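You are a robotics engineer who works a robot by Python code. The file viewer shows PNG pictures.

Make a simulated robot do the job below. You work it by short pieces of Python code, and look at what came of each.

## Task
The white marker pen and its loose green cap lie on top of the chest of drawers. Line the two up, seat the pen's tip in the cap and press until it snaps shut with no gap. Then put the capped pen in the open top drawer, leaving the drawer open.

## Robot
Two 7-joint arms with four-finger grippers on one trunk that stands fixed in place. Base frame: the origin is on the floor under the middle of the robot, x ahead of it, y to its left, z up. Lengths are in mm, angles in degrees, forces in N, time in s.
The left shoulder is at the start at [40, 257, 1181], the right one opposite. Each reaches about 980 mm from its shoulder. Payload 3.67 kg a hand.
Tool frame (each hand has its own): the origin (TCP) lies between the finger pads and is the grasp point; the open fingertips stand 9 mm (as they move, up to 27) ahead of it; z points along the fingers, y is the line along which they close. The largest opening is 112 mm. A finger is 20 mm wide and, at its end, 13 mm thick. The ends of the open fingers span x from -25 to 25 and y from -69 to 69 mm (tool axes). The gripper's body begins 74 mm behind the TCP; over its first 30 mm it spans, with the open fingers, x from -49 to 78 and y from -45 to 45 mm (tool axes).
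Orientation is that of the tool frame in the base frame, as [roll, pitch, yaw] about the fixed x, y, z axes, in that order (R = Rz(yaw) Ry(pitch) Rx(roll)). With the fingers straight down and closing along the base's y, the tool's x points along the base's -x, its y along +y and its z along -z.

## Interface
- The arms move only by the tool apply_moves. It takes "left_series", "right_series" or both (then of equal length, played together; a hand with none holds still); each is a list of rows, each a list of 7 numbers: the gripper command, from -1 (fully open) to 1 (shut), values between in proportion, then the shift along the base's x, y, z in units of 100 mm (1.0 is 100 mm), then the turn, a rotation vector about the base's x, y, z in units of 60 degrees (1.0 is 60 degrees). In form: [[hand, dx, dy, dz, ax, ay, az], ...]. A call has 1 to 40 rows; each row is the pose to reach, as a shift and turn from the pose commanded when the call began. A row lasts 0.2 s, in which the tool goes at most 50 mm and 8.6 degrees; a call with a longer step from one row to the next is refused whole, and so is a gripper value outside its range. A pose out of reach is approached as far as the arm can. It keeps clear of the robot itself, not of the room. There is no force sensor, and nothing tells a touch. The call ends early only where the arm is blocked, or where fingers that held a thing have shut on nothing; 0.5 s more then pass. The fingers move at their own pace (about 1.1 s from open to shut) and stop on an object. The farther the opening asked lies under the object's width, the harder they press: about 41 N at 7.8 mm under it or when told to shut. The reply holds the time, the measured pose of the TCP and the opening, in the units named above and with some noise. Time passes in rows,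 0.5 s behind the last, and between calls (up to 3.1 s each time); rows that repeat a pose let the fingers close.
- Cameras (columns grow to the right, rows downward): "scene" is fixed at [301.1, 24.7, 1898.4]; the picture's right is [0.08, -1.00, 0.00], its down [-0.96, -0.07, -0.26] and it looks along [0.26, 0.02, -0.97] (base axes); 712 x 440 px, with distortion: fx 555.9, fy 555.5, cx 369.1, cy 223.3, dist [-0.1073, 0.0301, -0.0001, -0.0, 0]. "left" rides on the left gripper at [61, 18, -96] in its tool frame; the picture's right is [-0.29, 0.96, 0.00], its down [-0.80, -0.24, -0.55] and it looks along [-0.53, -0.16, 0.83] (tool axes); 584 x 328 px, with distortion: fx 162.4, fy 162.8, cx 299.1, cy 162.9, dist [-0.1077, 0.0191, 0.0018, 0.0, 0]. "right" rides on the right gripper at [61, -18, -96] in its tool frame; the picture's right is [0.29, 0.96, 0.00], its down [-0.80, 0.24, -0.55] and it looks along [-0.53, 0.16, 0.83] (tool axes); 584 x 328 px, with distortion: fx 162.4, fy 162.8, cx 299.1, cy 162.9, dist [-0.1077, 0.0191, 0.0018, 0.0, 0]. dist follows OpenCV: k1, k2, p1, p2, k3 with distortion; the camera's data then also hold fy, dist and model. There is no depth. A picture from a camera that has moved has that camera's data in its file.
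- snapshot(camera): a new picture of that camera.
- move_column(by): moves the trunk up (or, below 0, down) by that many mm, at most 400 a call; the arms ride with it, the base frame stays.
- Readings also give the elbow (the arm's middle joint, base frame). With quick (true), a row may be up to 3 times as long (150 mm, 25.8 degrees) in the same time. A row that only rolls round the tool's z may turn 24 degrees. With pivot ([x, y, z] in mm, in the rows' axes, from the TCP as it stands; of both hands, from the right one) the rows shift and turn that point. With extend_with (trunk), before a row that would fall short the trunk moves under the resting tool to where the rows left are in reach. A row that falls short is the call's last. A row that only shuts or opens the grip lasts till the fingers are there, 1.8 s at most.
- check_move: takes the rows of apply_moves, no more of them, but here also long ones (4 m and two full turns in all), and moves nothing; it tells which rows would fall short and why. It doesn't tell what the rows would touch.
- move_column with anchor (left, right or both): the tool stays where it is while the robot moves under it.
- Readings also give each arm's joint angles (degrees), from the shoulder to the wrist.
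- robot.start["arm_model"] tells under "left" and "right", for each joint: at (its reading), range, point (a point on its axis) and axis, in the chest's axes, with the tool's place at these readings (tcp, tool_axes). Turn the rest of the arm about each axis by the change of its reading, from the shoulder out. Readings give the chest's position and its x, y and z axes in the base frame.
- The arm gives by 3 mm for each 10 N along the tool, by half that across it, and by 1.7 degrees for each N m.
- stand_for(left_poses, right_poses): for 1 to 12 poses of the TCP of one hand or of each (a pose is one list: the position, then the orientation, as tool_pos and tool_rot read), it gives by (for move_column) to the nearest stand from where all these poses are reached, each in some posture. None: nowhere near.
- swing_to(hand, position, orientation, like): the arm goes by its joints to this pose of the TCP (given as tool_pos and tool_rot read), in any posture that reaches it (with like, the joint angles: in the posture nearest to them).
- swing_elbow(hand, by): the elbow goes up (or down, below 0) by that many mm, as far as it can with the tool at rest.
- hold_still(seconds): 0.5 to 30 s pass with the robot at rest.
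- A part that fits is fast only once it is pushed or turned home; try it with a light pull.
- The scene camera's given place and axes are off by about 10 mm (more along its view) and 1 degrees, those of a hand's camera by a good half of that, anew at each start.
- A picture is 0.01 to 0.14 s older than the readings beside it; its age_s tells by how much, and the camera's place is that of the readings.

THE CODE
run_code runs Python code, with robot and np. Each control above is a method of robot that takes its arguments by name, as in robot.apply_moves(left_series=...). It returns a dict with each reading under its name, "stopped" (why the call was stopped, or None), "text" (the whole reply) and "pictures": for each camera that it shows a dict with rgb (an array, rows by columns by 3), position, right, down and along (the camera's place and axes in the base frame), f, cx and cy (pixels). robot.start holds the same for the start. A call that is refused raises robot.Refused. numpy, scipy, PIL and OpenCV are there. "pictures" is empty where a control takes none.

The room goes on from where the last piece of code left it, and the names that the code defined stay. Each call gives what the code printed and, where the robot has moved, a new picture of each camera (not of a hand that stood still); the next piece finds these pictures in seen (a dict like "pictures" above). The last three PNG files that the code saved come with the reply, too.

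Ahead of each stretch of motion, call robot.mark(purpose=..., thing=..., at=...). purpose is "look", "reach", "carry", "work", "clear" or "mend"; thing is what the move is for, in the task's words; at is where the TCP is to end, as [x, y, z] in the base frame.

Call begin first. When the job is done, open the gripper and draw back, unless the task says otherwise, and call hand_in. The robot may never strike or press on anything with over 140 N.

Request:
begin()

```text
The code runs in /workdir/runs/start0.
clock: 0.0
left_tool_pos: [577.4, 308.9, 1224.2]
left_tool_rot: [179.9, -0.1, -179.9]
left_finger_gap: 111.8
left_joint angles: [110.5, 50.3, -80.9, 85.2, 101.9, -115.3, 38.7]
left_elbow: [272.4, 507.9, 1270.5]
right_tool_pos: [558.7, -175.1, 1249.1]
right_tool_rot: [179.9, -0.1, -180.0]
right_finger_gap: 112.0
right_joint angles: [111.0, 37.7, -77.9, 86.0, -73.9, 115.3, -126.3]
right_elbow: [316.6, -445.4, 1295.7]
trunk travel left (down, up): [-301.0, 212.0]
chest position: [5.0, 0.8, 1178.8]
chest axes: [[1.0, 0.0, -0.0049], [0.0, 1.0, -0.0005], [0.0049, 0.0005, 1.0]]
at 0 s; pictures: scene, right, left
```

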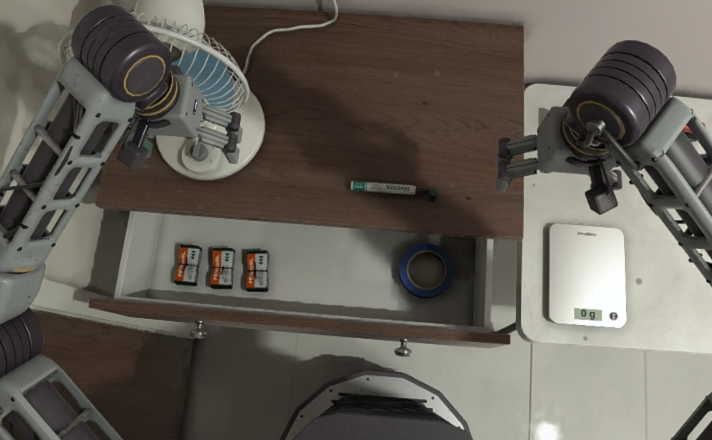

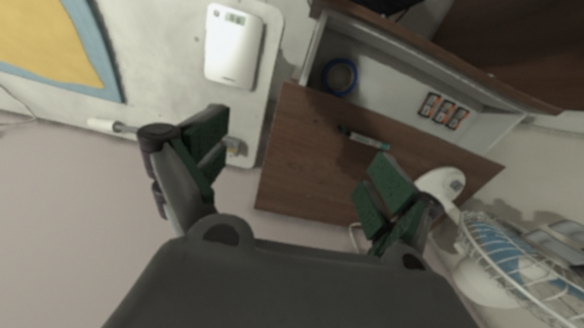

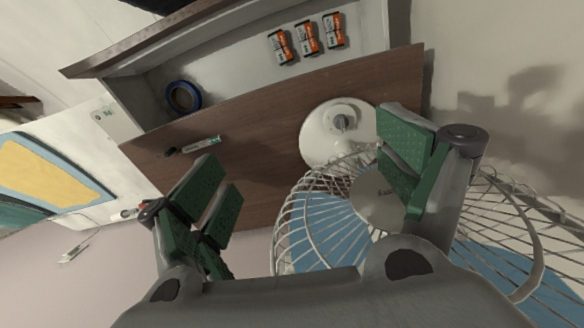

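```python
import cv2, pickle
from PIL import Image
S=robot.start
print(S.keys())
for k,v in S['pictures'].items():
    print(k,{a:(b if a!='rgb' else b.shape) for a,b in v.items()})
print(S['arm_model'])
def crop(p,box,s,name):
    im=Image.fromarray(p['rgb']).crop(box)
    im=im.resize((im.width*s,im.height*s),Image.BICUBIC); im.save(name)
P=S['pictures']
crop(P['scene'],(330,160,460,220),9,'a.png')
crop(P['right'],(320,110,410,165),12,'b.png')
crop(P['left'],(150,120,240,170),12,'c.png')
```

```text
dict_keys(['stopped', 'text', 'clock', 'left_tool_pos', 'left_tool_rot', 'left_finger_gap', 'left_joint angles', 'left_elbow', 'right_tool_pos', 'right_tool_rot', 'right_finger_gap', 'right_joint angles', 'right_elbow', 'trunk travel left (down, up)', 'chest position', 'chest axes', 'pictures', 'arm_model'])
scene {'position': array([ 301.1,   24.7, 1898.4]), 'right': array([ 0.0764, -0.9971,  0.    ]), 'down': array([-0.9633, -0.0739, -0.2579]), 'along': array([ 0.2571,  0.0197, -0.9662]), 'f': 555.9, 'cx': 369.1, 'cy': 223.3, 'fy': 555.5, 'dist': array([-1.073e-01,  3.010e-02, -1.000e-04, -0.000e+00,  0.000e+00]), 'model': 'radial', 'age_s': 0.052, 'rgb': (440, 712, 3)}
right {'position': array([ 498.5, -194.1, 1343.2]), 'right': array([-2.864e-01,  9.581e-01, -3.000e-04]), 'down': array([0.798 , 0.2387, 0.5535]), 'along': array([ 0.5303,  0.1583, -0.8329]), 'f': 162.4, 'cx': 299.1, 'cy': 162.9, 'fy': 162.8, 'dist': array([-0.1077,  0.0191,  0.0018,  0.    ,  0.    ]), 'model': 'radial', 'age_s': 0.05, 'rgb': (328, 584, 3)}
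left {'position': array([ 516.5,  327.4, 1322.5]), 'right': array([ 0.2869,  0.9579, -0.0018]), 'down': array([ 0.7985, -0.238 ,  0.5528]), 'along': array([ 0.5292, -0.1601, -0.8333]), 'f': 162.4, 'cx': 299.1, 'cy': 162.9, 'fy': 162.8, 'dist': array([-0.1077,  0.0191,  0.0018,  0.    ,  0.    ]), 'model': 'radial', 'age_s': 0.03, 'rgb': (328, 584, 3)}
{'left': {'at': [110.46, 50.3, -80.94, 85.2, 101.88, -115.3, 38.7], 'range': [[-66.0, 170.0], [-23.0, 147.0], [-147.0, 147.0], [2.0, 144.0], [-164.0, 164.0], [-115.0, 115.0], [-172.0, 172.0]], 'point': [[34.2, 180.5, 1.2], [34.2, 255.9, 1.2], [97.2, 337.0, 25.1], [265.3, 505.9, 94.3], [372.6, 460.2, 155.9], [563.4, 306.8, 273.7], [563.9, 306.8, 218.7]], 'axis': [[0.0, -1.0, -0.0005], [-0.3541, -0.0005, 0.9352], [-0.5974, -0.7692, -0.2266], [0.463, -0.1001, -0.8807], [-0.7024, 0.5646, -0.4335], [-0.6243, -0.7811, -0.0057], [-0.0088, -0.0002, 1.0]], 'slides': [False, False, False, False, False, False, False], 'tcp': [565.4, 306.9, 52.2], 'tool_axes': [[-1.0, -0.0012, -0.0088], [-0.0012, 1.0, 0.0002], [0.0088, 0.0002, -1.0]]}, 'right': {'at': [110.99, 37.69, -77.9, 85.95, -73.89, 115.25, -126.31], 'range': [[-66.0, 170.0], [-23.0, 147.0], [-147.0, 147.0], [2.0, 144.0], [-164.0, 164.0], [-115.0, 115.0], [-172.0, 172.0]], 'point': [[34.2, -181.7, 1.0], [34.2, -257.2, 1.0], [111.9, -321.6, 31.2], [308.9, -447.1, 115.1], [399.6, -375.4, 178.6], [544.1, -177.5, 295.9], [544.6, -177.5, 240.9]], 'axis': [[0.0, -1.0, -0.0005], [0.3627, 0.0005, -0.9319], [0.7374, -0.6116, 0.2867], [-0.4741, -0.1663, 0.8646], [0.5319, 0.7284, 0.4318], [-0.8056, 0.5924, -0.0069], [0.009, 0.0005, -1.0]], 'slides': [False, False, False, False, False, False, False], 'tcp': [546.1, -177.4, 74.4], 'tool_axes': [[-1.0, 0.0003, -0.009], [0.0003, 1.0, 0.0005], [0.009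, 0.0005, -1.0]]}}
at 0 s; pictures: a.png, b.png, c.png
```

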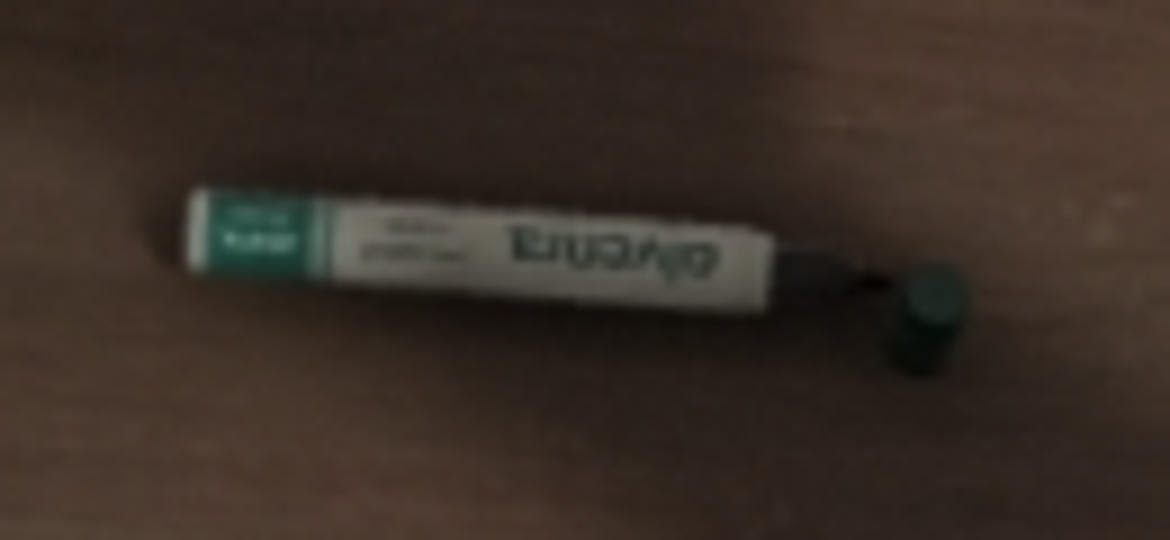

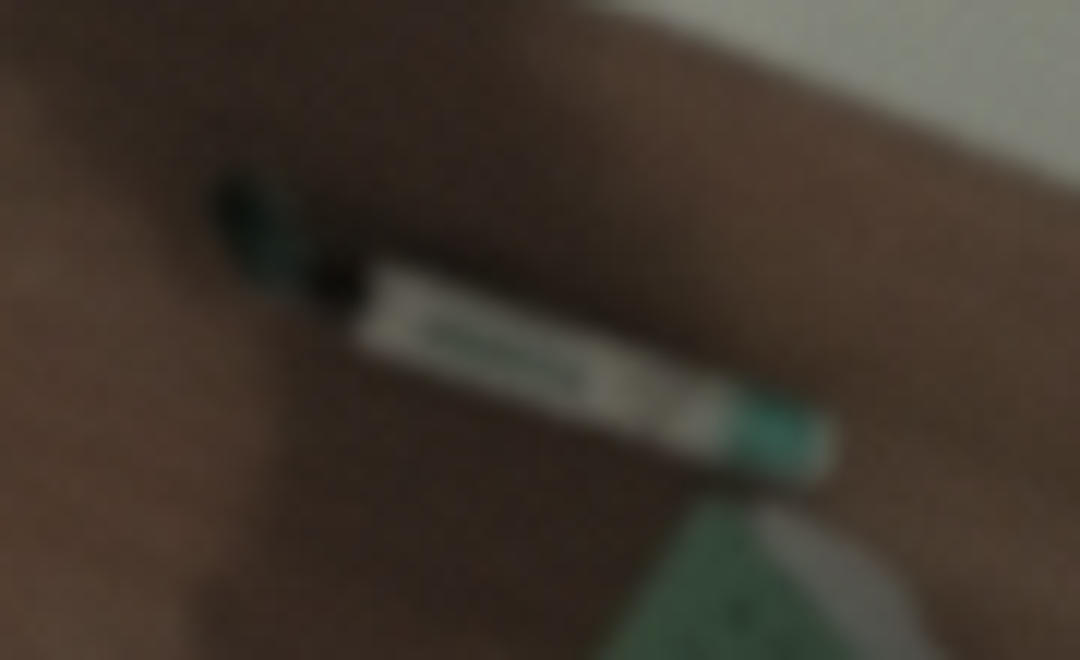

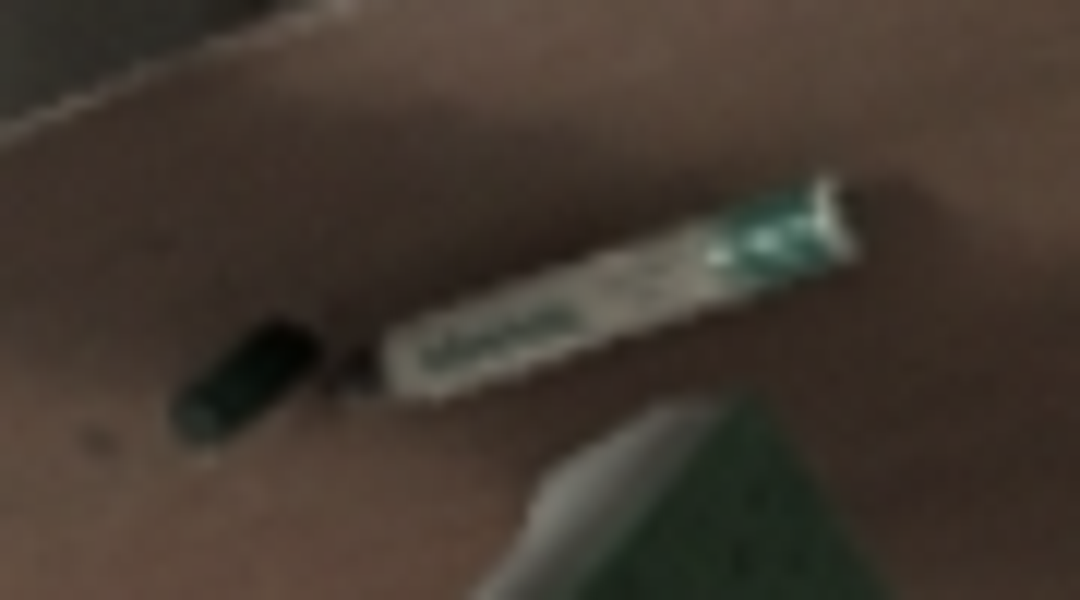

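```python
from scipy.spatial.transform import Rotation as Rot
def K(p): return np.array([[p['f'],0,p['cx']],[0,p['fy'],p['cy']],[0,0,1.]])
def RC(p): return np.array([p['right'],p['down'],p['along']]).T
def ray(p,uv):
    x=cv2.undistortPointsIter(np.array([[uv]],float),K(p),np.array(p['dist']),None,None,(3,100,1e-9))[0,0]
    d=RC(p)@np.array([x[0],x[1],1.]); return np.array(p['position'],float),d/np.linalg.norm(d)
def proj(p,X):
    X=np.atleast_2d(np.array(X,float)); c=(X-p['position'])@RC(p)
    return cv2.projectPoints(c,np.zeros(3),np.zeros(3),K(p),np.array(p['dist']))[0][:,0]
def onz(p,uv,z):
    o,d=ray(p,uv); return o+d*(z-o[2])/d[2]
def tri(obs):
    A=np.zeros((3,3));b=np.zeros(3);rs=[ray(p,uv) for p,uv in obs]
    for o,d in rs:
        M=np.eye(3)-np.outer(d,d);A+=M;b+=M@o
    X=np.linalg.solve(A,b)
    return X.round(1),[round(float(np.linalg.norm(np.cross(X-o,d))),1) for o,d in rs]
sc,r0,l0=P['scene'],P['right'],P['left']
def c2(box,s,x,y): return (box[0]+x/s-.5,box[1]+y/s-.5)
A=lambda x,y:c2((330,160),9,x,y);B=lambda x,y:c2((320,110),12,x,y);C=lambda x,y:c2((150,120),12,x,y)
print('butt',tri([(sc,A(190,230)),(r0,B(835,445)),(l0,C(838,215))]))
print('shoulder',tri([(sc,A(772,272)),(r0,B(368,305)),(l0,C(388,365))]))
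print('captop',tri([(sc,A(937,293)),(r0,B(280,262)),(l0,C(200,415))]))
print('capbot',tri([(sc,A(918,348)),(r0,B(240,205)),(l0,C(290,350))]))
print('top FR corner',tri([(sc,(522,237)),(r0,(283,81)),(l0,(118,146))]))
print('top FL corner',tri([(sc,(96,207)),(r0,(504,166)),(l0,(424,43))]))
print('top BR corner',tri([(sc,(524,27)),(r0,(254,208))]))
print('drawerfront R',tri([(sc,(510,340)),(l0,(61,72))]))
print('batt',tri([(sc,(257,270)),(r0,(430,105)),(l0,(281,47))]))
print('tape',tri([(sc,(425,269)),(r0,(340,77)),(l0,(182,98))]))
crop(sc,(0,0,712,440),2,'a.png');crop(r0,(0,0,584,328),2,'b.png');crop(l0,(0,0,584,328),2,'c.png')
```

```text
butt (array([616.2,  88.6, 967.2]), [7.0, 4.6, 4.3])
shoulder (array([616. , -28. , 968.8]), [4.8, 4.4, 3.5])
captop (array([606.7, -58.3, 989.9]), [4.9, 4.2, 3.4])
capbot (array([607.1, -58.7, 958.2]), [4.5, 4.2, 2.5])
top FR corner (array([ 545.6, -219.6,  961.1]), [4.8, 4.5, 3.0])
top FL corner (array([550.6, 559.2, 951. ]), [14.3, 6.6, 16.1])
top BR corner (array([ 964.9, -223.3,  968.9]), [5.1, 5.1])
drawerfront R (array([ 362.8, -209.7,  936.1]), [6.7, 6.7])
batt (array([477.2, 278.5, 792.6]), [12.7, 5.0, 12.0])
tape (array([503.2, -65.6, 804.6]), [6.7, 4.4, 6.9])
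at 0 s; pictures: a.png, b.png, c.png
```

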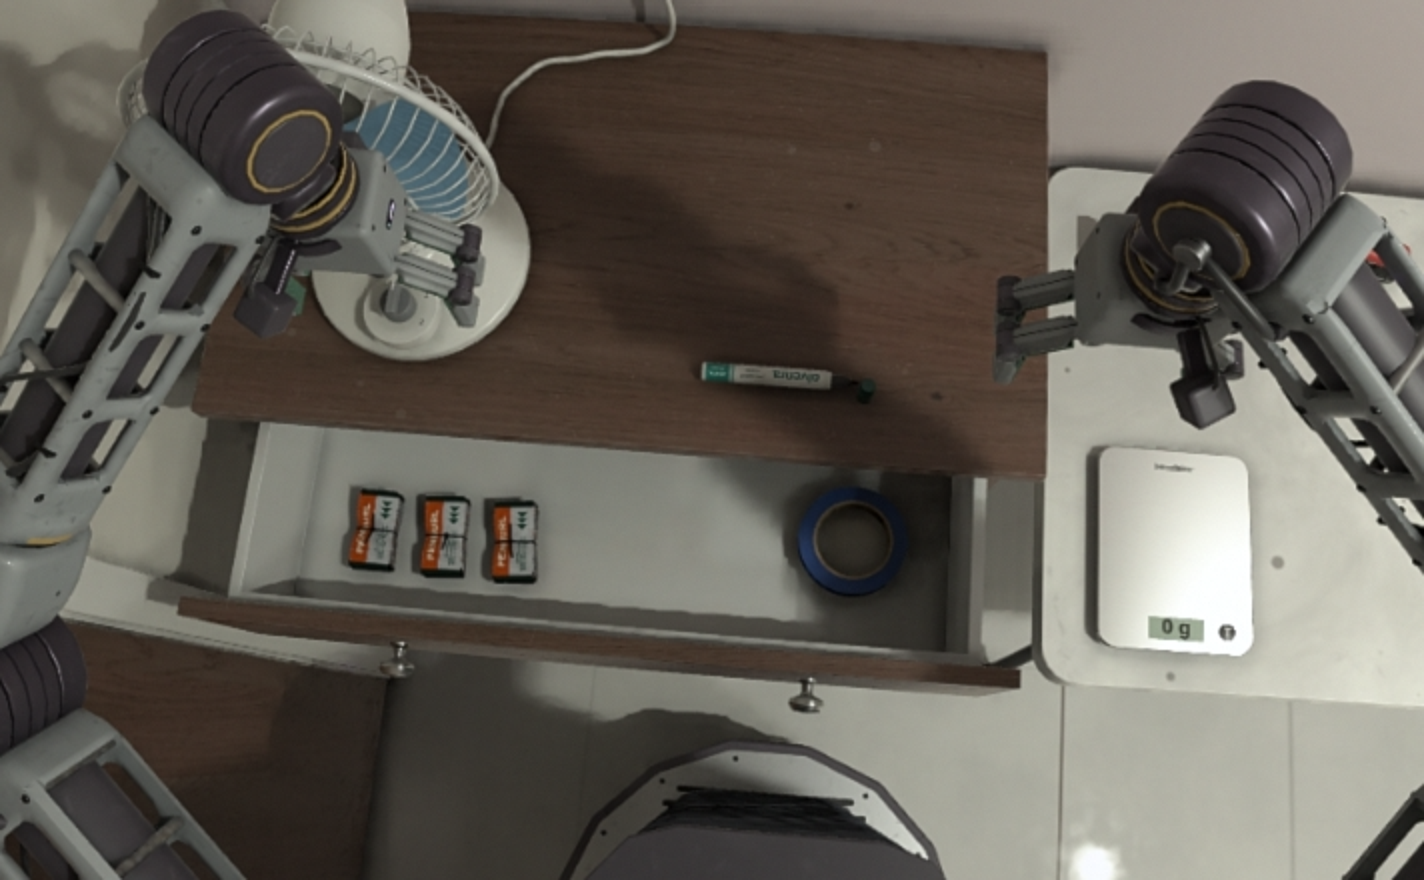

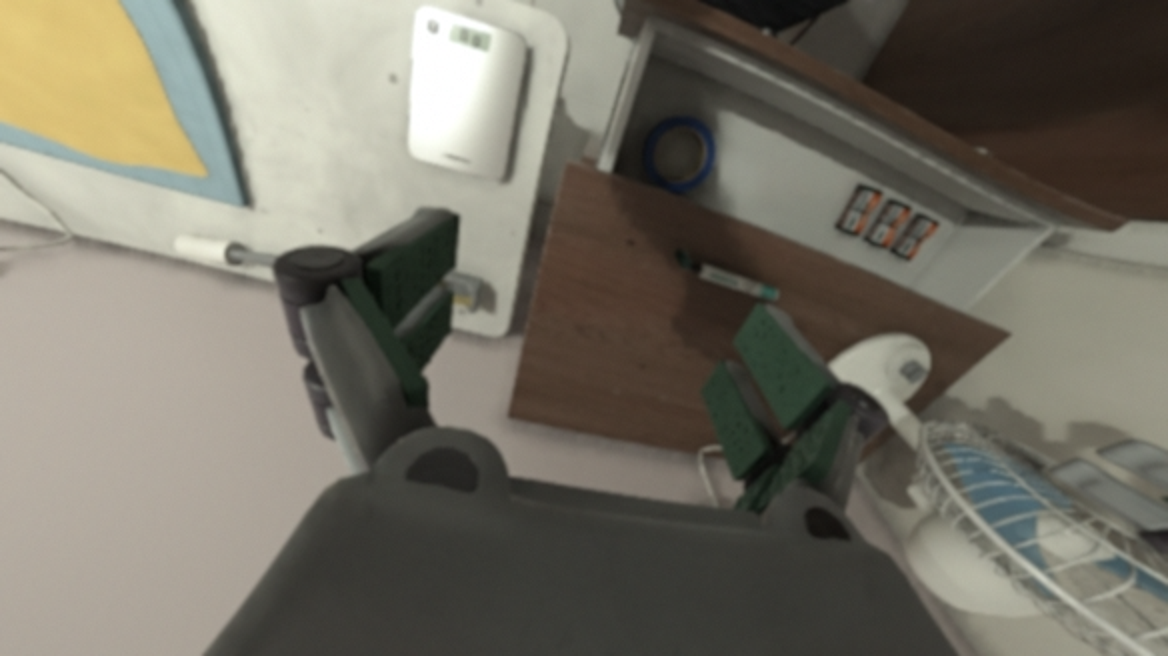

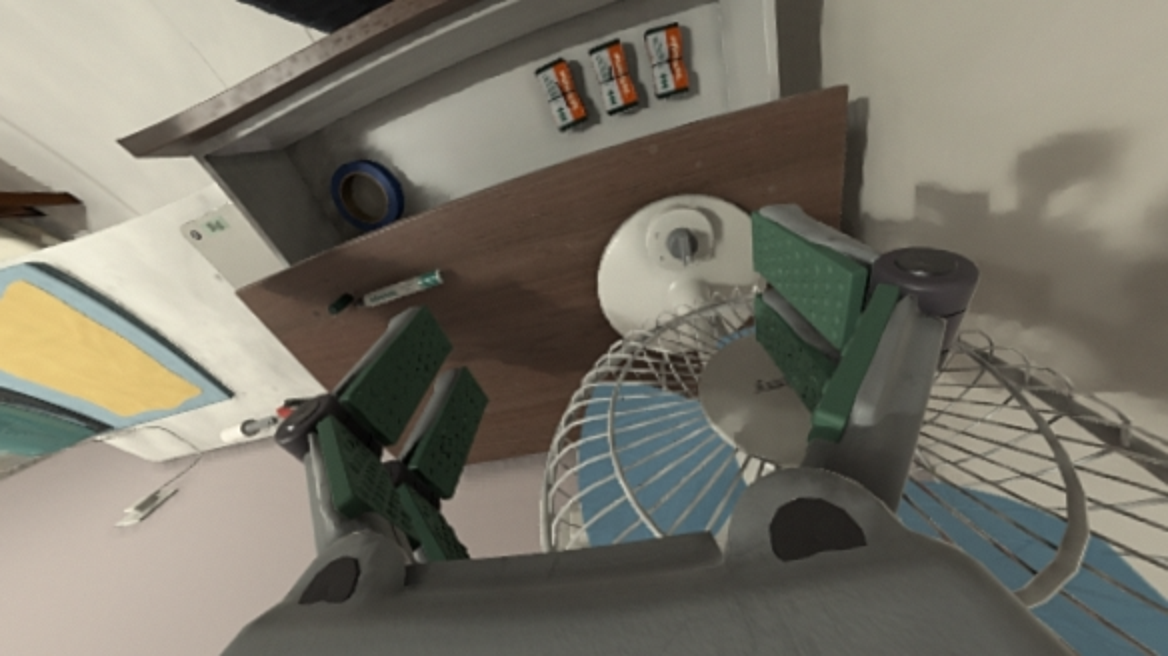

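```python
def avg(cam,n=6):
    ims=[];pp=[]
    for i in range(n):
        r=robot.snapshot(camera=cam);p=r['pictures'][cam];ims.append(p['rgb'].astype(np.float32));pp.append(p)
    q=dict(p);q['f32']=np.mean(ims,0);q['rgb']=np.clip(q['f32']+.5,0,255).astype(np.uint8)
    for k in ('position','right','down','along'): q[k]=np.mean([a[k] for a in pp],0)
    q['reply']={k:v for k,v in r.items() if k!='pictures'}
    return q
def crop(p,box,s,name,gam=1.0,pts=None,grid=0):
    a=p.get('f32',p['rgb']).astype(np.float32)[box[1]:box[3],box[0]:box[2]]
    a=cv2.resize(a,None,fx=s,fy=s,interpolation=cv2.INTER_CUBIC)
    a=(np.clip(a/255,0,1)**gam*255).astype(np.uint8).copy()
    if grid:
        for u in range((box[0]//grid+1)*grid,box[2],grid):
            x=int((u-box[0]+.5)*s);cv2.line(a,(x,0),(x,8),(255,255,0),1);cv2.putText(a,str(u),(x-12,20),0,.4,(255,255,0),1)
        for v in range((box[1]//grid+1)*grid,box[3],grid):
            y=int((v-box[1]+.5)*s);cv2.line(a,(0,y),(8,y),(255,255,0),1);cv2.putText(a,str(v),(10,y+4),0,.4,(255,255,0),1)
    if pts is not None:
        for u,v in pts:
            if abs(u)<5000 and abs(v)<5000: cv2.circle(a,(int(round((u-box[0]+.5)*s)),int(round((v-box[1]+.5)*s))),2,(255,0,0),-1)
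    Image.fromarray(a).save(name)
sc=avg('scene',8);r0=avg('right');l0=avg('left')
print(r0['reply'])
crop(sc,(395,175,450,210),20,'a.png',0.55,grid=5)
def T(pos,rot): return np.array(pos,float),Rot.from_euler('xyz',rot,degrees=True).as_matrix()
tips=np.array([[x,y,9] for x in(-25,-5,5,25) for y in(-56,56)],float)
for p,h,n in((r0,'right','b.png'),(l0,'left','c.png')):
    t,R=T(S[h+'_tool_pos'],S[h+'_tool_rot'])
    uv=proj(p,tips@R.T+t);print(uv.round(1))
    crop(p,(130,85,500,290),4,n,0.7,uv,grid=20)
print('hub',tri([(l0,(386,197)),(r0,(535,271))]))
print('knob',tri([(l0,(340,121)),(r0,(457,186)),(sc,(199,151))]))
```

```text
{'stopped': None, 'text': 'taken', 'taken': ''}
[[223.4 165.5]
 [352.3 195.3]
 [224.4 143.7]
 [363.3 178.6]
 [225.1 131.3]
 [369.4 169.2]
 [227.1 102.9]
 [382.8 148. ]]
[[248.5 192.4]
 [374.  163.3]
 [237.9 175.9]
 [372.9 141.9]
 [232.1 166.7]
 [372.1 129.8]
 [219.3 146.1]
 [370.  102.3]]
hub (array([ 679.9,  382.7, 1209.8]), [17.6, 17.6])
knob (array([651.1, 365.3, 998.1]), [11.6, 6.6, 13.2])
at 0 s; pictures: a.png, b.png, c.png
```

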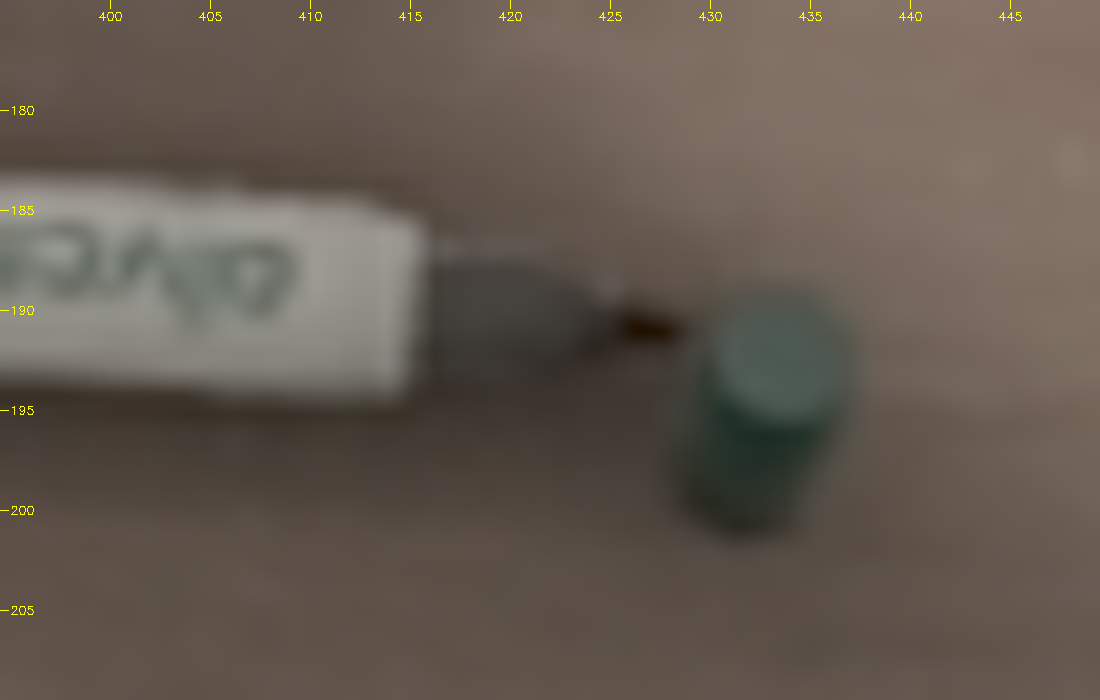

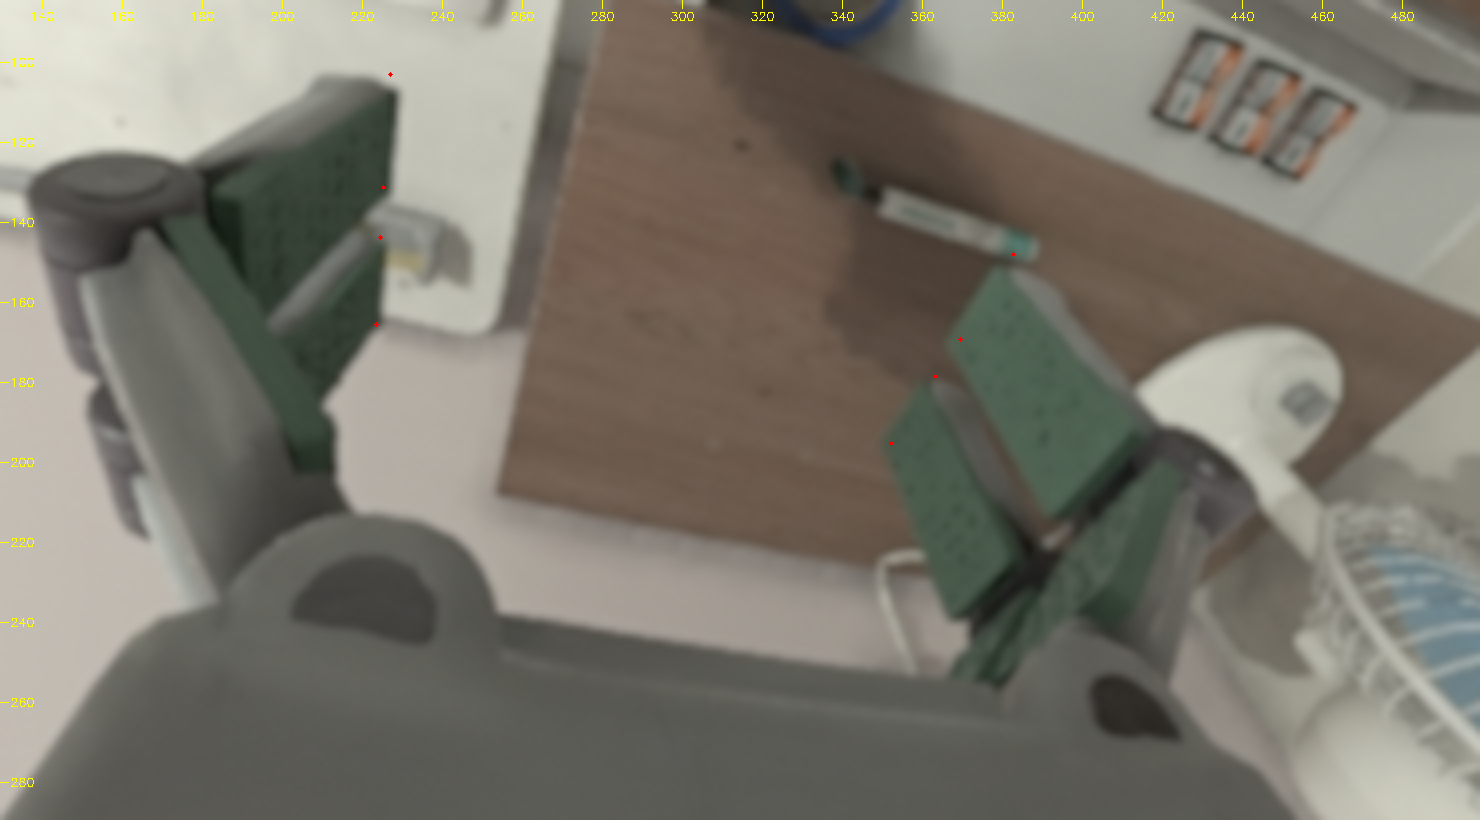

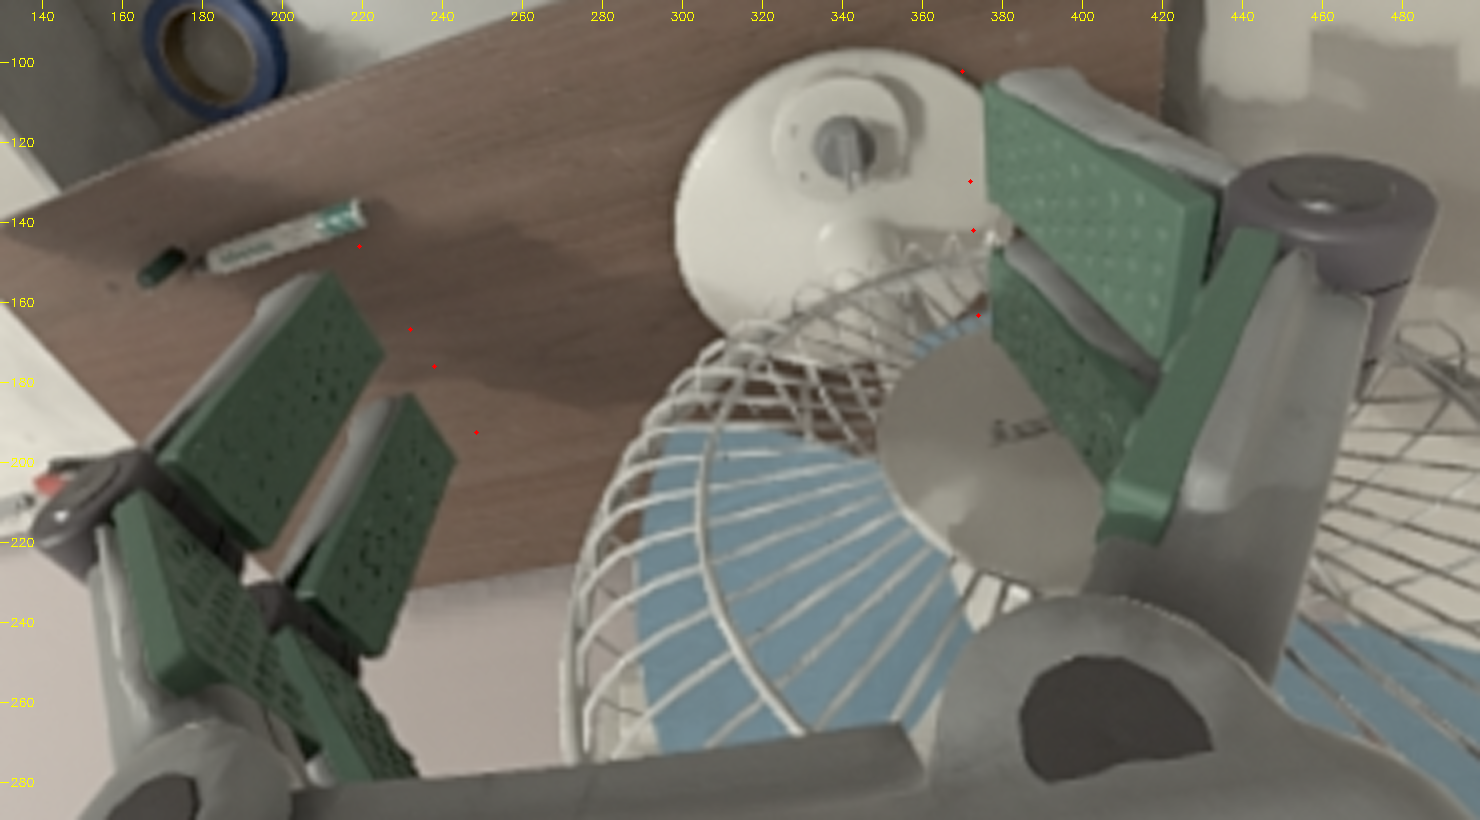

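```python
def multi(items,name):
    ims=[]
    for it in items:
        crop(*it[:3],'/tmp/t.bmp',*it[3:]);ims.append(np.array(Image.open('/tmp/t.bmp')))
    H=max(i.shape[0] for i in ims)
    Image.fromarray(np.hstack([np.pad(i,((0,H-i.shape[0]),(0,6),(0,0))) for i in ims])).save(name)
multi([(l0,(160,140,255,260),8,.7,None,10),(l0,(360,92,445,212),8,.7,None,10)],'a.png')
multi([(r0,(170,95,245,200),8,.7,None,10),(r0,(340,140,430,250),8,.7,None,10)],'b.png')
for z in (1150,1200,1250): print(onz(sc,(249,95),z).round())
print(onz(sc,(265,125),965).round(),onz(sc,(205,180),965).round())
```

```text
[ 685.  235. 1150.]
[ 660.  221. 1200.]
[ 634.  207. 1250.]
[721. 249. 965.] [607. 343. 965.]
at 0 s; pictures: a.png, b.png
```

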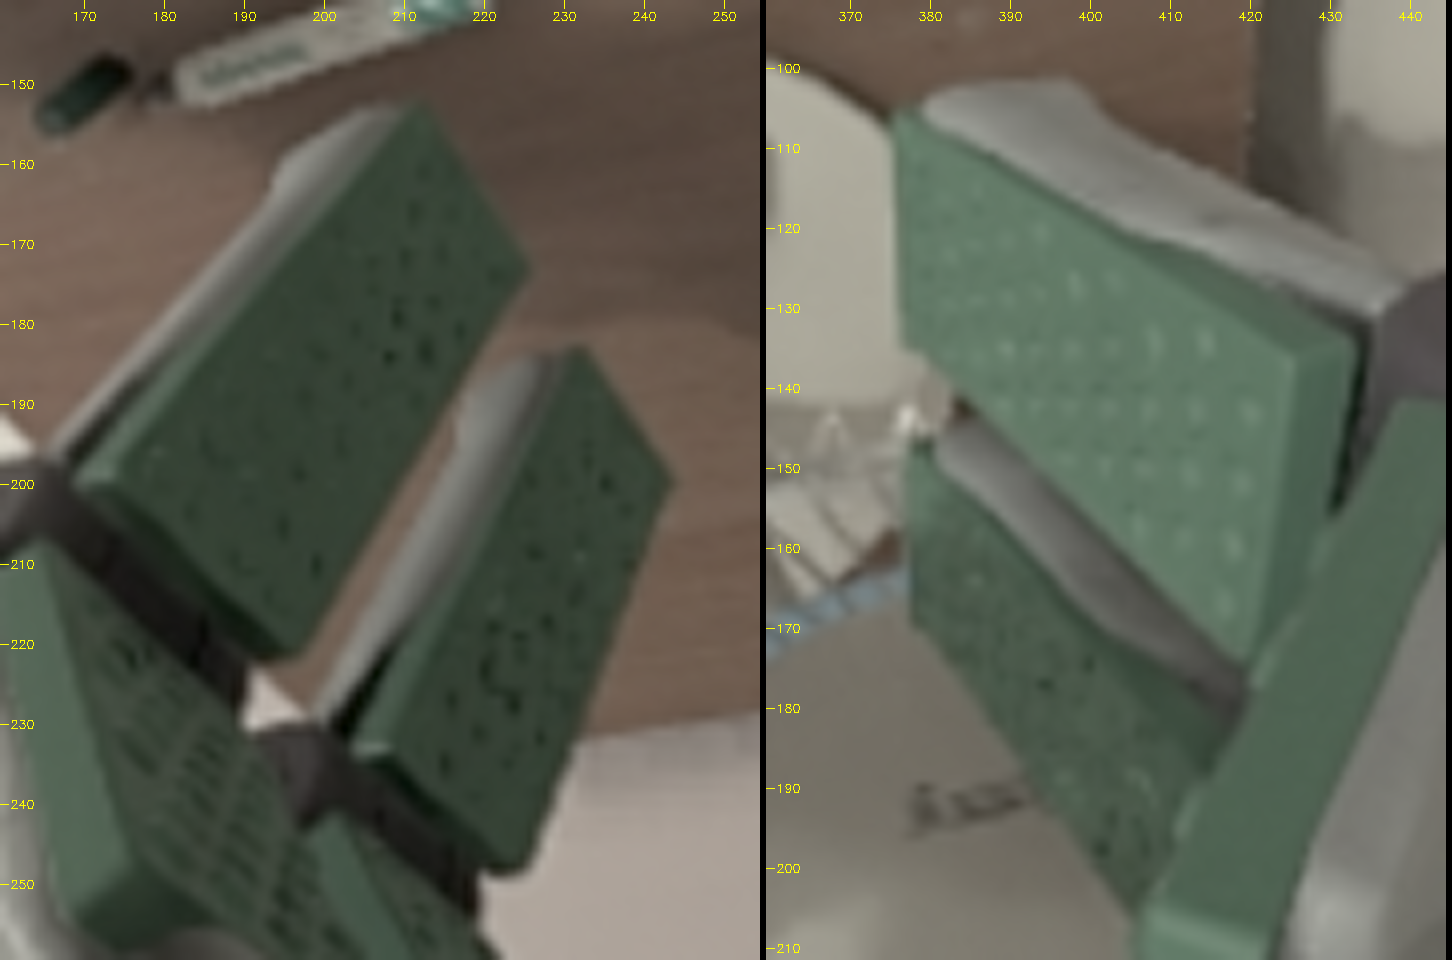

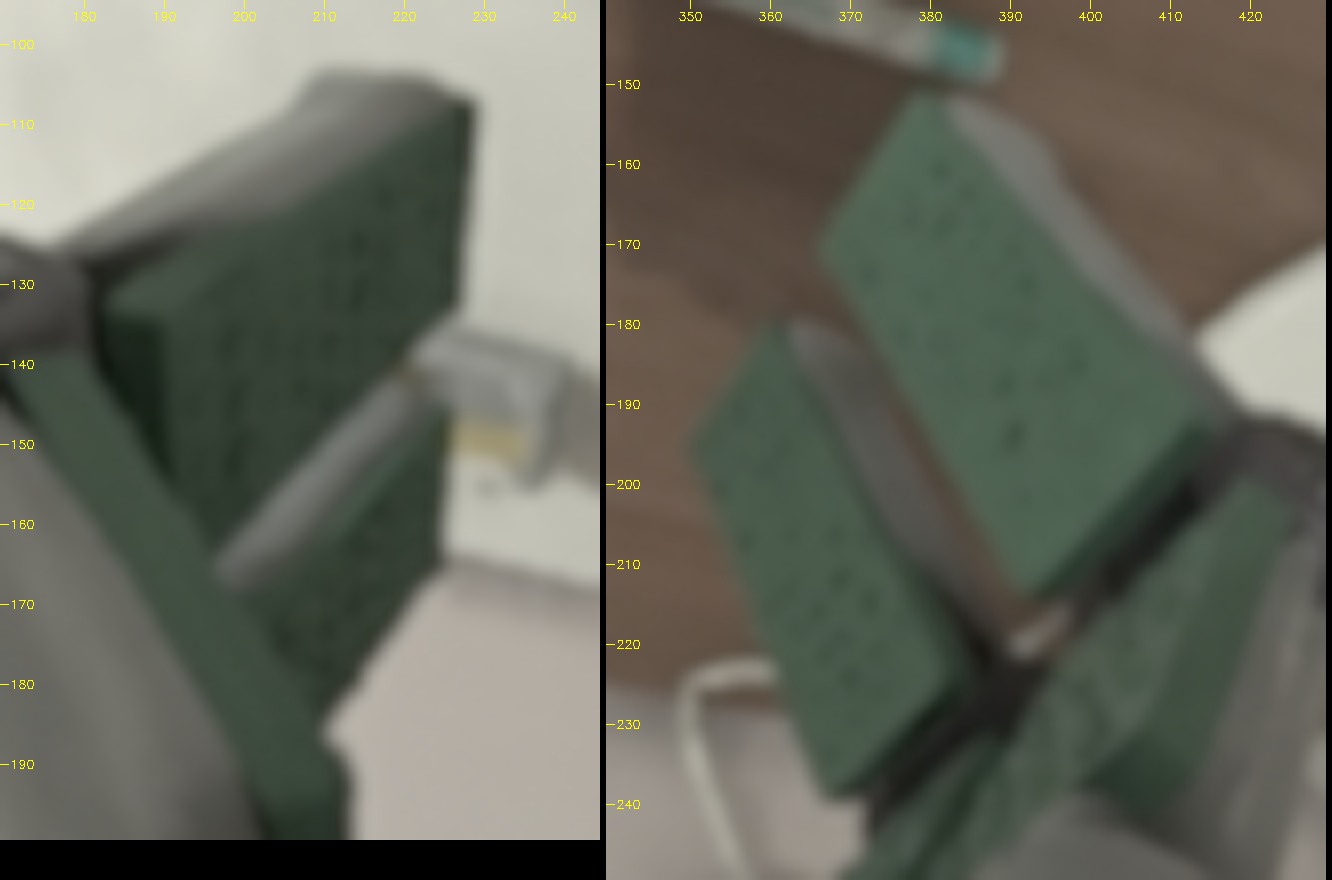

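```python
from scipy.optimize import least_squares
# nominal mounts
def orth(M):
    u,s,v=np.linalg.svd(M);return u@v
MT={}
for h,p in(('left',P['left']),('right',P['right'])):
    t,R=T(S[h+'_tool_pos'],S[h+'_tool_rot'])
    print(h,(R.T@(p['position']-t)).round(2),(R.T@RC(p)).T.round(4))
    MT[h]=(R.T@(p['position']-t),orth(R.T@RC(p)))
sc['cam']='scene';r0['cam']='right';l0['cam']='left'
def toolpose(p):
    m,Rm=MT[p['cam']];R=orth(RC(p))@Rm.T;return p['position']-R@m,R
COR={c:np.zeros(6) for c in('scene','left','right')}
def cor(p,CC=None):
    c=(CC or COR)[p['cam']];R=orth(RC(p));q=dict(p)
    q['position']=p['position']+R@c[:3];R2=R@Rot.from_rotvec(np.radians(c[3:])).as_matrix()
    q['right'],q['down'],q['along']=R2.T;return q
FO=[(l0,(25,-1,0),(212.5,152.3)),(l0,(5,-1,0),(225.8,173)),(l0,(-5,-1,0),(232.4,182.8)),(l0,(-25,-1,0),(243.9,199.6)),
(l0,(25,-1,1),(174.3,199.5)),(l0,(5,-1,1),(196.5,222)),(l0,(-5,-1,1),(208.2,233.3)),(l0,(-25,-1,1),(225,248.5)),
(l0,(25,1,0),(375.2,105.8)),(l0,(5,1,0),(376.3,135)),(l0,(-5,1,0),(377,147)),(l0,(-25,1,0),(377.5,169.5)),(l0,(25,1,1),(425.5,136)),(l0,(5,1,1),(419.5,175)),
(r0,(25,-1,0),(229.2,107)),(r0,(5,-1,0),(227,133)),(r0,(-5,-1,0),(225.7,144)),(r0,(-25,-1,0),(224.8,165.5)),(r0,(25,-1,1),(189.5,134.5)),
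(r0,(25,1,0),(378.5,150.7)),(r0,(5,1,0),(365.5,170.3)),(r0,(-5,1,0),(359.8,179)),(r0,(-25,1,0),(349.5,195)),(r0,(25,1,1),(412.5,192)),(r0,(5,1,1),(392,214.5)),(r0,(-5,1,1),(382.5,224)),(r0,(-25,1,1),(366.8,239.3))]
OBS={'butt':[(sc,A(190,230)),(r0,B(835,445)),(l0,C(838,215))],
'shoulder':[(sc,A(772,272)),(r0,B(368,305)),(l0,C(388,365))],
'captop':[(sc,(433.6,192.2)),(r0,B(280,262)),(l0,C(200,415))],
'capbot':[(sc,(431.5,198.1)),(r0,B(240,205)),(l0,C(290,350))],
'knot1':[(sc,(468,197.7)),(r0,(314.8,120.8)),(l0,(157.6,156.1))],
'FR':[(sc,(522,237)),(r0,(283,81)),(l0,(118,146))],
'FL':[(sc,(96,206)),(r0,(504,166)),(l0,(424,43))],
'BR':[(sc,(523.5,26)),(r0,(254,207.5))]}
def BA(verbose=True):
    names=list(OBS);X0=[tri([(cor(p),uv) for p,uv in OBS[n]])[0] for n in names]
    def un(x): return {c:x[6*i:6*i+6] for i,c in enumerate(('scene','left','right'))},x[18:23],x[23:].reshape(-1,3)
    def res(x):
        CC,g,X=un(x);r=[];cache={}
        def cp(p):
            if id(p) not in cache: cache[id(p)]=cor(p,CC)
            return cache[id(p)]
        for n,Xi in zip(names,X):
            for p,uv in OBS[n]: r+=list((proj(cp(p),Xi)[0]-uv)/.5)
        for p,(a,s,b),uv in FO:
            t,R=toolpose(p);xx=np.sign(a)*(g[0] if abs(a)>10 else g[1])
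            r+=list((proj(cp(p),t+R@[xx,s*g[2],g[4] if b else g[3]])[0]-uv)/.5)
        r+=list(CC['scene']/[8,8,14,.8,.8,.8])+list(CC['left']/[4,4,7,.5,.5,.5])+list(CC['right']/[4,4,7,.5,.5,.5])
        r+=list((g-[25,5,56,9,-30])/[.7,.7,.3,.6,20])
        return np.array(r)
    s=least_squares(res,np.r_[COR['scene'],COR['left'],COR['right'],25,5,56,9,-30,np.ravel(X0)],loss='soft_l1',f_scale=2)
    CC,g,X=un(s.x);COR.update(CC);sd=np.sqrt(np.diag(np.linalg.inv(s.jac.T@s.jac)))
    for c in CC: print(c,CC[c].round(2))
    print('g',g.round(2),'cost',s.cost)
    for i,(n,Xi) in enumerate(zip(names,X)): print(n,Xi.round(1),sd[23+3*i:26+3*i].round(1),[tuple((proj(cor(p),Xi)[0]-uv).round(1).tolist()) for p,uv in OBS[n]])
    return dict(zip(names,X))
PT=BA()
def Rz(a): return Rot.from_euler('z',a,degrees=True).as_matrix()
def Rx(a): return Rot.from_euler('x',a,degrees=True).as_matrix()
def Ry(a): return Rot.from_euler('y',a,degrees=True).as_matrix()
R0=np.diag([-1.,1,-1])
CMD={h:T(S[h+'_tool_pos'],S[h+'_tool_rot']) for h in('left','right')}
def row(h,g,t,R):
    t0,Rr=CMD[h];return [float(g)]+list((np.array(t)-t0)/100)+list(Rot.from_matrix(R@Rr.T).as_rotvec(degrees=True)/60)
RL=Rz(90)@R0
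print(robot.check_move(left_series=[row('left',0,t,RL) for t in([612,35,1080],[616,25,987],[580,40,1090],[465,110,1030],[465,110,815])])['text'])
print(robot.check_move(right_series=[row('right',0,t,R) for t,R in(([600,-180,1100],R0),([622,-58,1050],R0),([622,-58,997],R0),([622,-70,1050],R0),([595,-100,1072],Rx(90)@R0),([595,-40,1072],Rx(90)@R0))])['text'])
```

```text
left [ 61.04  18.78 -98.16] [[-0.2886  0.9574  0.003 ]
 [-0.7971 -0.2384 -0.5546]
 [-0.5304 -0.1625  0.8321]]
right [ 60.36 -18.84 -94.03] [[ 0.2864  0.9581  0.0025]
 [-0.797   0.2397 -0.5545]
 [-0.5318  0.1568  0.8322]]
scene [ -0.    -3.09 -22.99  -0.38  -1.17  -0.05]
left [-1.76 -2.82  8.83  0.79  1.07 -0.03]
right [-0.98  0.38 -3.83  0.47  0.74 -0.21]
g [ 24.1    4.99  56.05   8.99 -36.51] cost 47.505137403333414
butt [613.7 103.6 961.4] [1.3 1.6 2.2] [(-0.3, 0.3), (-0.3, 0.4), (-0.2, 0.1)]
shoulder [615.8 -14.9 957. ] [1.4 1.5 2.3] [(0.1, 0.0), (0.2, -0.3), (0.2, 0.4)]
captop [607.2 -46.4 976.5] [1.3 1.5 2.2] [(-0.2, 0.1), (-0.1, -0.3), (-0.0, 0.3)]
capbot [606.9 -46.4 944.4] [1.4 1.6 2.5] [(0.3, -0.4), (0.3, -0.2), (0.1, -0.3)]
knot1 [ 612.8 -113.4  942.8] [1.5 1.6 2.8] [(0.2, -0.0), (0.2, -0.1), (0.1, 0.1)]
FR [ 546.6 -215.2  939.3] [1.5 1.6 3.2] [(0.2, 0.1), (0.1, 0.5), (-0.1, -0.4)]
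FL [544.  585.2 943.2] [1.8 4.7 5.9] [(-0.1, -0.2), (0.1, -0.4), (-0.0, 0.1)]
BR [ 995.9 -217.2  932.6] [7.1 2.9 7.5] [(-0.3, 0.1), (-0.5, 0.2)]
every row is in reach
every row is in reach
at 0 s; pictures: scene
```

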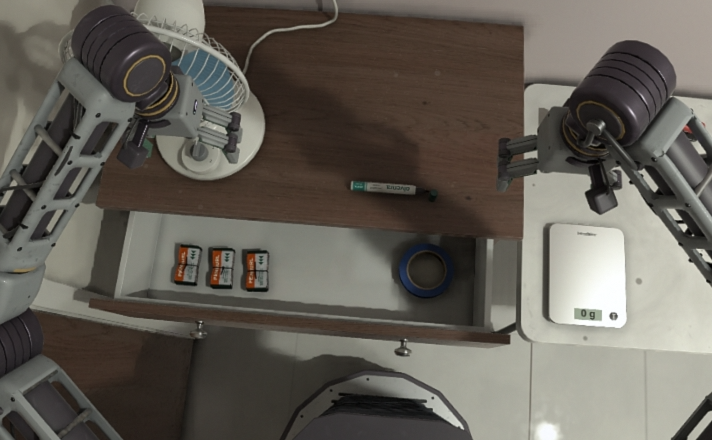

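```python
for h in('left','right'):
    print(P[h]['position'])
    for i in range(5):
        p=robot.snapshot(camera=h)['pictures'][h];print(h,p['position'],p['along'])
    t,R=T(S[h+'_tool_pos'],S[h+'_tool_rot']);print('nominal',t+R@[61,18 if h=='left' else -18,-96])
print(l0['position'],r0['position'])
```

```text
[ 516.5  327.4 1322.5]
left [ 516.5  327.4 1322.5] [ 0.5292 -0.1601 -0.8333]
left [ 516.5  327.4 1322.5] [ 0.5292 -0.1601 -0.8333]
left [ 516.5  327.4 1322.5] [ 0.5292 -0.1601 -0.8333]
left [ 516.5  327.4 1322.5] [ 0.5292 -0.1601 -0.8333]
left [ 516.5  327.4 1322.5] [ 0.5292 -0.1601 -0.8333]
nominal [ 516.53666823  326.62622156 1320.33758846]
[ 498.5 -194.1 1343.2]
right [ 498.5 -194.1 1343.2] [ 0.5303  0.1583 -0.8329]
right [ 498.5 -194.1 1343.2] [ 0.5303  0.1583 -0.8329]
right [ 498.5 -194.1 1343.2] [ 0.5303  0.1583 -0.8329]
right [ 498.5 -194.1 1343.2] [ 0.5303  0.1583 -0.8329]
right [ 498.5 -194.1 1343.2] [ 0.5303  0.1583 -0.8329]
nominal [ 497.86758935 -193.26752411 1345.17475674]
[ 516.5  327.4 1322.5] [ 498.5 -194.1 1343.2]
at 0 s; pictures: none, as the robot has not moved
```

```python
cl,cs,cr=cor(l0),cor(sc),cor(r0)
for uv in[(271,275),(270,250),(275,220),(290,187),(310,167),(340,152),(375,145)]:
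    o,d=ray(cl,uv);print(uv,'bearing',np.degrees(np.arctan2(d[1],d[0])).round(),[(o+d*s).round().tolist() for s in(200,260,320)],[proj(cs,o+d*s)[0].round().tolist() for s in(200,260,320)],[proj(cr,o+d*s)[0].round().tolist() for s in(200,260,320)])
print(tri([(cl,(386,197)),(cr,(535,271))]))
```

```text
(271, 275) bearing -25.0 [[688.0, 247.0, 1241.0], [739.0, 223.0, 1220.0], [789.0, 200.0, 1198.0]] [[243.0, 64.0], [267.0, 42.0], [290.0, 22.0]] [[492.0, 271.0], [453.0, 270.0], [422.0, 270.0]]
(270, 250) bearing -26.0 [[677.0, 247.0, 1220.0], [724.0, 224.0, 1191.0], [772.0, 201.0, 1163.0]] [[245.0, 79.0], [269.0, 61.0], [291.0, 45.0]] [[486.0, 256.0], [449.0, 253.0], [420.0, 252.0]]
(275, 220) bearing -26.0 [[662.0, 256.0, 1192.0], [705.0, 236.0, 1156.0], [748.0, 215.0, 1119.0]] [[242.0, 97.0], [264.0, 84.0], [285.0, 72.0]] [[483.0, 240.0], [448.0, 235.0], [421.0, 231.0]]
(290, 187) bearing -20.0 [[642.0, 280.0, 1163.0], [680.0, 266.0, 1118.0], [717.0, 253.0, 1073.0]] [[229.0, 117.0], [248.0, 108.0], [265.0, 101.0]] [[485.0, 224.0], [453.0, 217.0], [428.0, 212.0]]
(310, 167) bearing -8.0 [[631.0, 309.0, 1149.0], [664.0, 304.0, 1099.0], [698.0, 299.0, 1050.0]] [[212.0, 127.0], [227.0, 121.0], [240.0, 115.0]] [[492.0, 217.0], [462.0, 209.0], [439.0, 204.0]]
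(340, 152) bearing 13.0 [[623.0, 348.0, 1145.0], [654.0, 355.0, 1094.0], [685.0, 362.0, 1043.0]] [[187.0, 131.0], [196.0, 126.0], [205.0, 122.0]] [[503.0, 216.0], [475.0, 208.0], [454.0, 203.0]]
(375, 145) bearing 32.0 [[620.0, 388.0, 1153.0], [650.0, 406.0, 1105.0], [681.0, 425.0, 1057.0]] [[160.0, 129.0], [164.0, 124.0], [167.0, 119.0]] [[520.0, 221.0], [491.0, 214.0], [472.0, 208.0]]
(array([ 667.8,  378.6, 1214. ]), [20.1, 20.1])
at 0 s; pictures: none, as the robot has not moved
```

```python
CMD={'left':(np.array(S['left_tool_pos']),CMD['left'][1]),'right':(np.array(S['right_tool_pos']),CMD['right'][1])}
G={'left':-1.,'right':-1.}
gg=lambda gap:1-gap/56
def sm(u): u=np.clip(u,0,1);return u*u*(3-2*u)
def bez(ps,u):
    ps=[np.array(p,float) for p in ps]
    while len(ps)>1: ps=[a+(b-a)*u for a,b in zip(ps,ps[1:])]
    return ps[0]
def path(h,pts,R,n,g=None,rw=(0,1),gw=(0,1),tw=(0,1)):
    t0,Rr=CMD[h];R=Rr if R is None else R;rv=Rot.from_matrix(R@Rr.T).as_rotvec();g=G[h] if g is None else g;out=[]
    w=lambda u,a:sm((u-a[0])/(a[1]-a[0]))
    for i in range(1,n+1):
        u=i/n;out.append((G[h]+(g-G[h])*w(u,gw),bez([t0]+list(pts),w(u,tw)),Rot.from_rotvec(rv*w(u,rw)).as_matrix()@Rr))
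    return out
LOG=[]
def go(check=False,**ps):
    kw={h+'_series':[row(h,*a) for a in p] for h,p in ps.items()}
    if check:
        for k,v in kw.items():
            d=np.diff(np.vstack([np.zeros(7),v]),axis=0);print(k,'max step',np.linalg.norm(d[:,1:4],axis=1).max()*100,np.linalg.norm(d[:,4:],axis=1).max()*60)
        print(robot.check_move(**kw)['text']);return
    r=robot.apply_moves(**kw);LOG.append(r)
    for h,p in ps.items(): G[h]=p[-1][0];CMD[h]=(p[-1][1],p[-1][2])
    print('stopped',r['stopped']);print(r['text'])
    for h in ps: print('cmd',h,CMD[h][0].round(1),Rot.from_matrix(CMD[h][1]).as_euler('xyz',degrees=True).round(1))
    return r
pl=path('left',[(560,200,1224),(575,50,1190),(612,42,1050)],RL,18,gg(56),rw=(.08,1),gw=(0,.5))
pr=path('right',[(590,-172,1190),(605,-165,1085)],R0,18,gg(56))
go(True,left=pl,right=pr)
robot.mark(purpose='reach',thing='white marker pen',at=[612,42,1050])
r=go(left=pl,right=pr)
print(r['pictures'].keys())
```

```text
left_series max step 29.3732007892825 8.127484931151457
right_series max step 14.632156242777494 0.011736613867458353
every row is in reach
stopped None
clock: 4.8
left_tool_pos: [611.6, 41.9, 1051.8]
left_tool_rot: [-179.8, 0.2, -90.4]
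left_finger_gap: 55.4
left_joint angles: [110.9, 21.8, -105.0, 81.7, 109.7, -86.2, 146.4]
left_elbow: [360.5, 356.4, 1293.1]
right_tool_pos: [603.7, -167.2, 1086.1]
right_tool_rot: [179.9, 0.0, -180.0]
right_finger_gap: 55.9
right_joint angles: [108.0, 39.1, -96.3, 89.9, -76.4, 94.9, -129.4]
right_elbow: [319.6, -451.0, 1265.4]
left joints allow a turn about the tool's z of: [320.0, -30.0]
right joints allow a turn about the tool's z of: [320.0, -40.0]
trunk travel left (down, up): [-301.0, 212.0]
chest position: [7.1, -1.5, 1180.1]
chest axes: [[1.0, 0.0, -0.0053], [0.0, 1.0, 0.0005], [0.0053, -0.0005, 1.0]]
cmd left [ 612.   42. 1050.] [180.   0. -90.]
cmd right [ 605. -165. 1085.] [-180.    0. -180.]
dict_keys([])
at 5 s; pictures: scene, right, left
```

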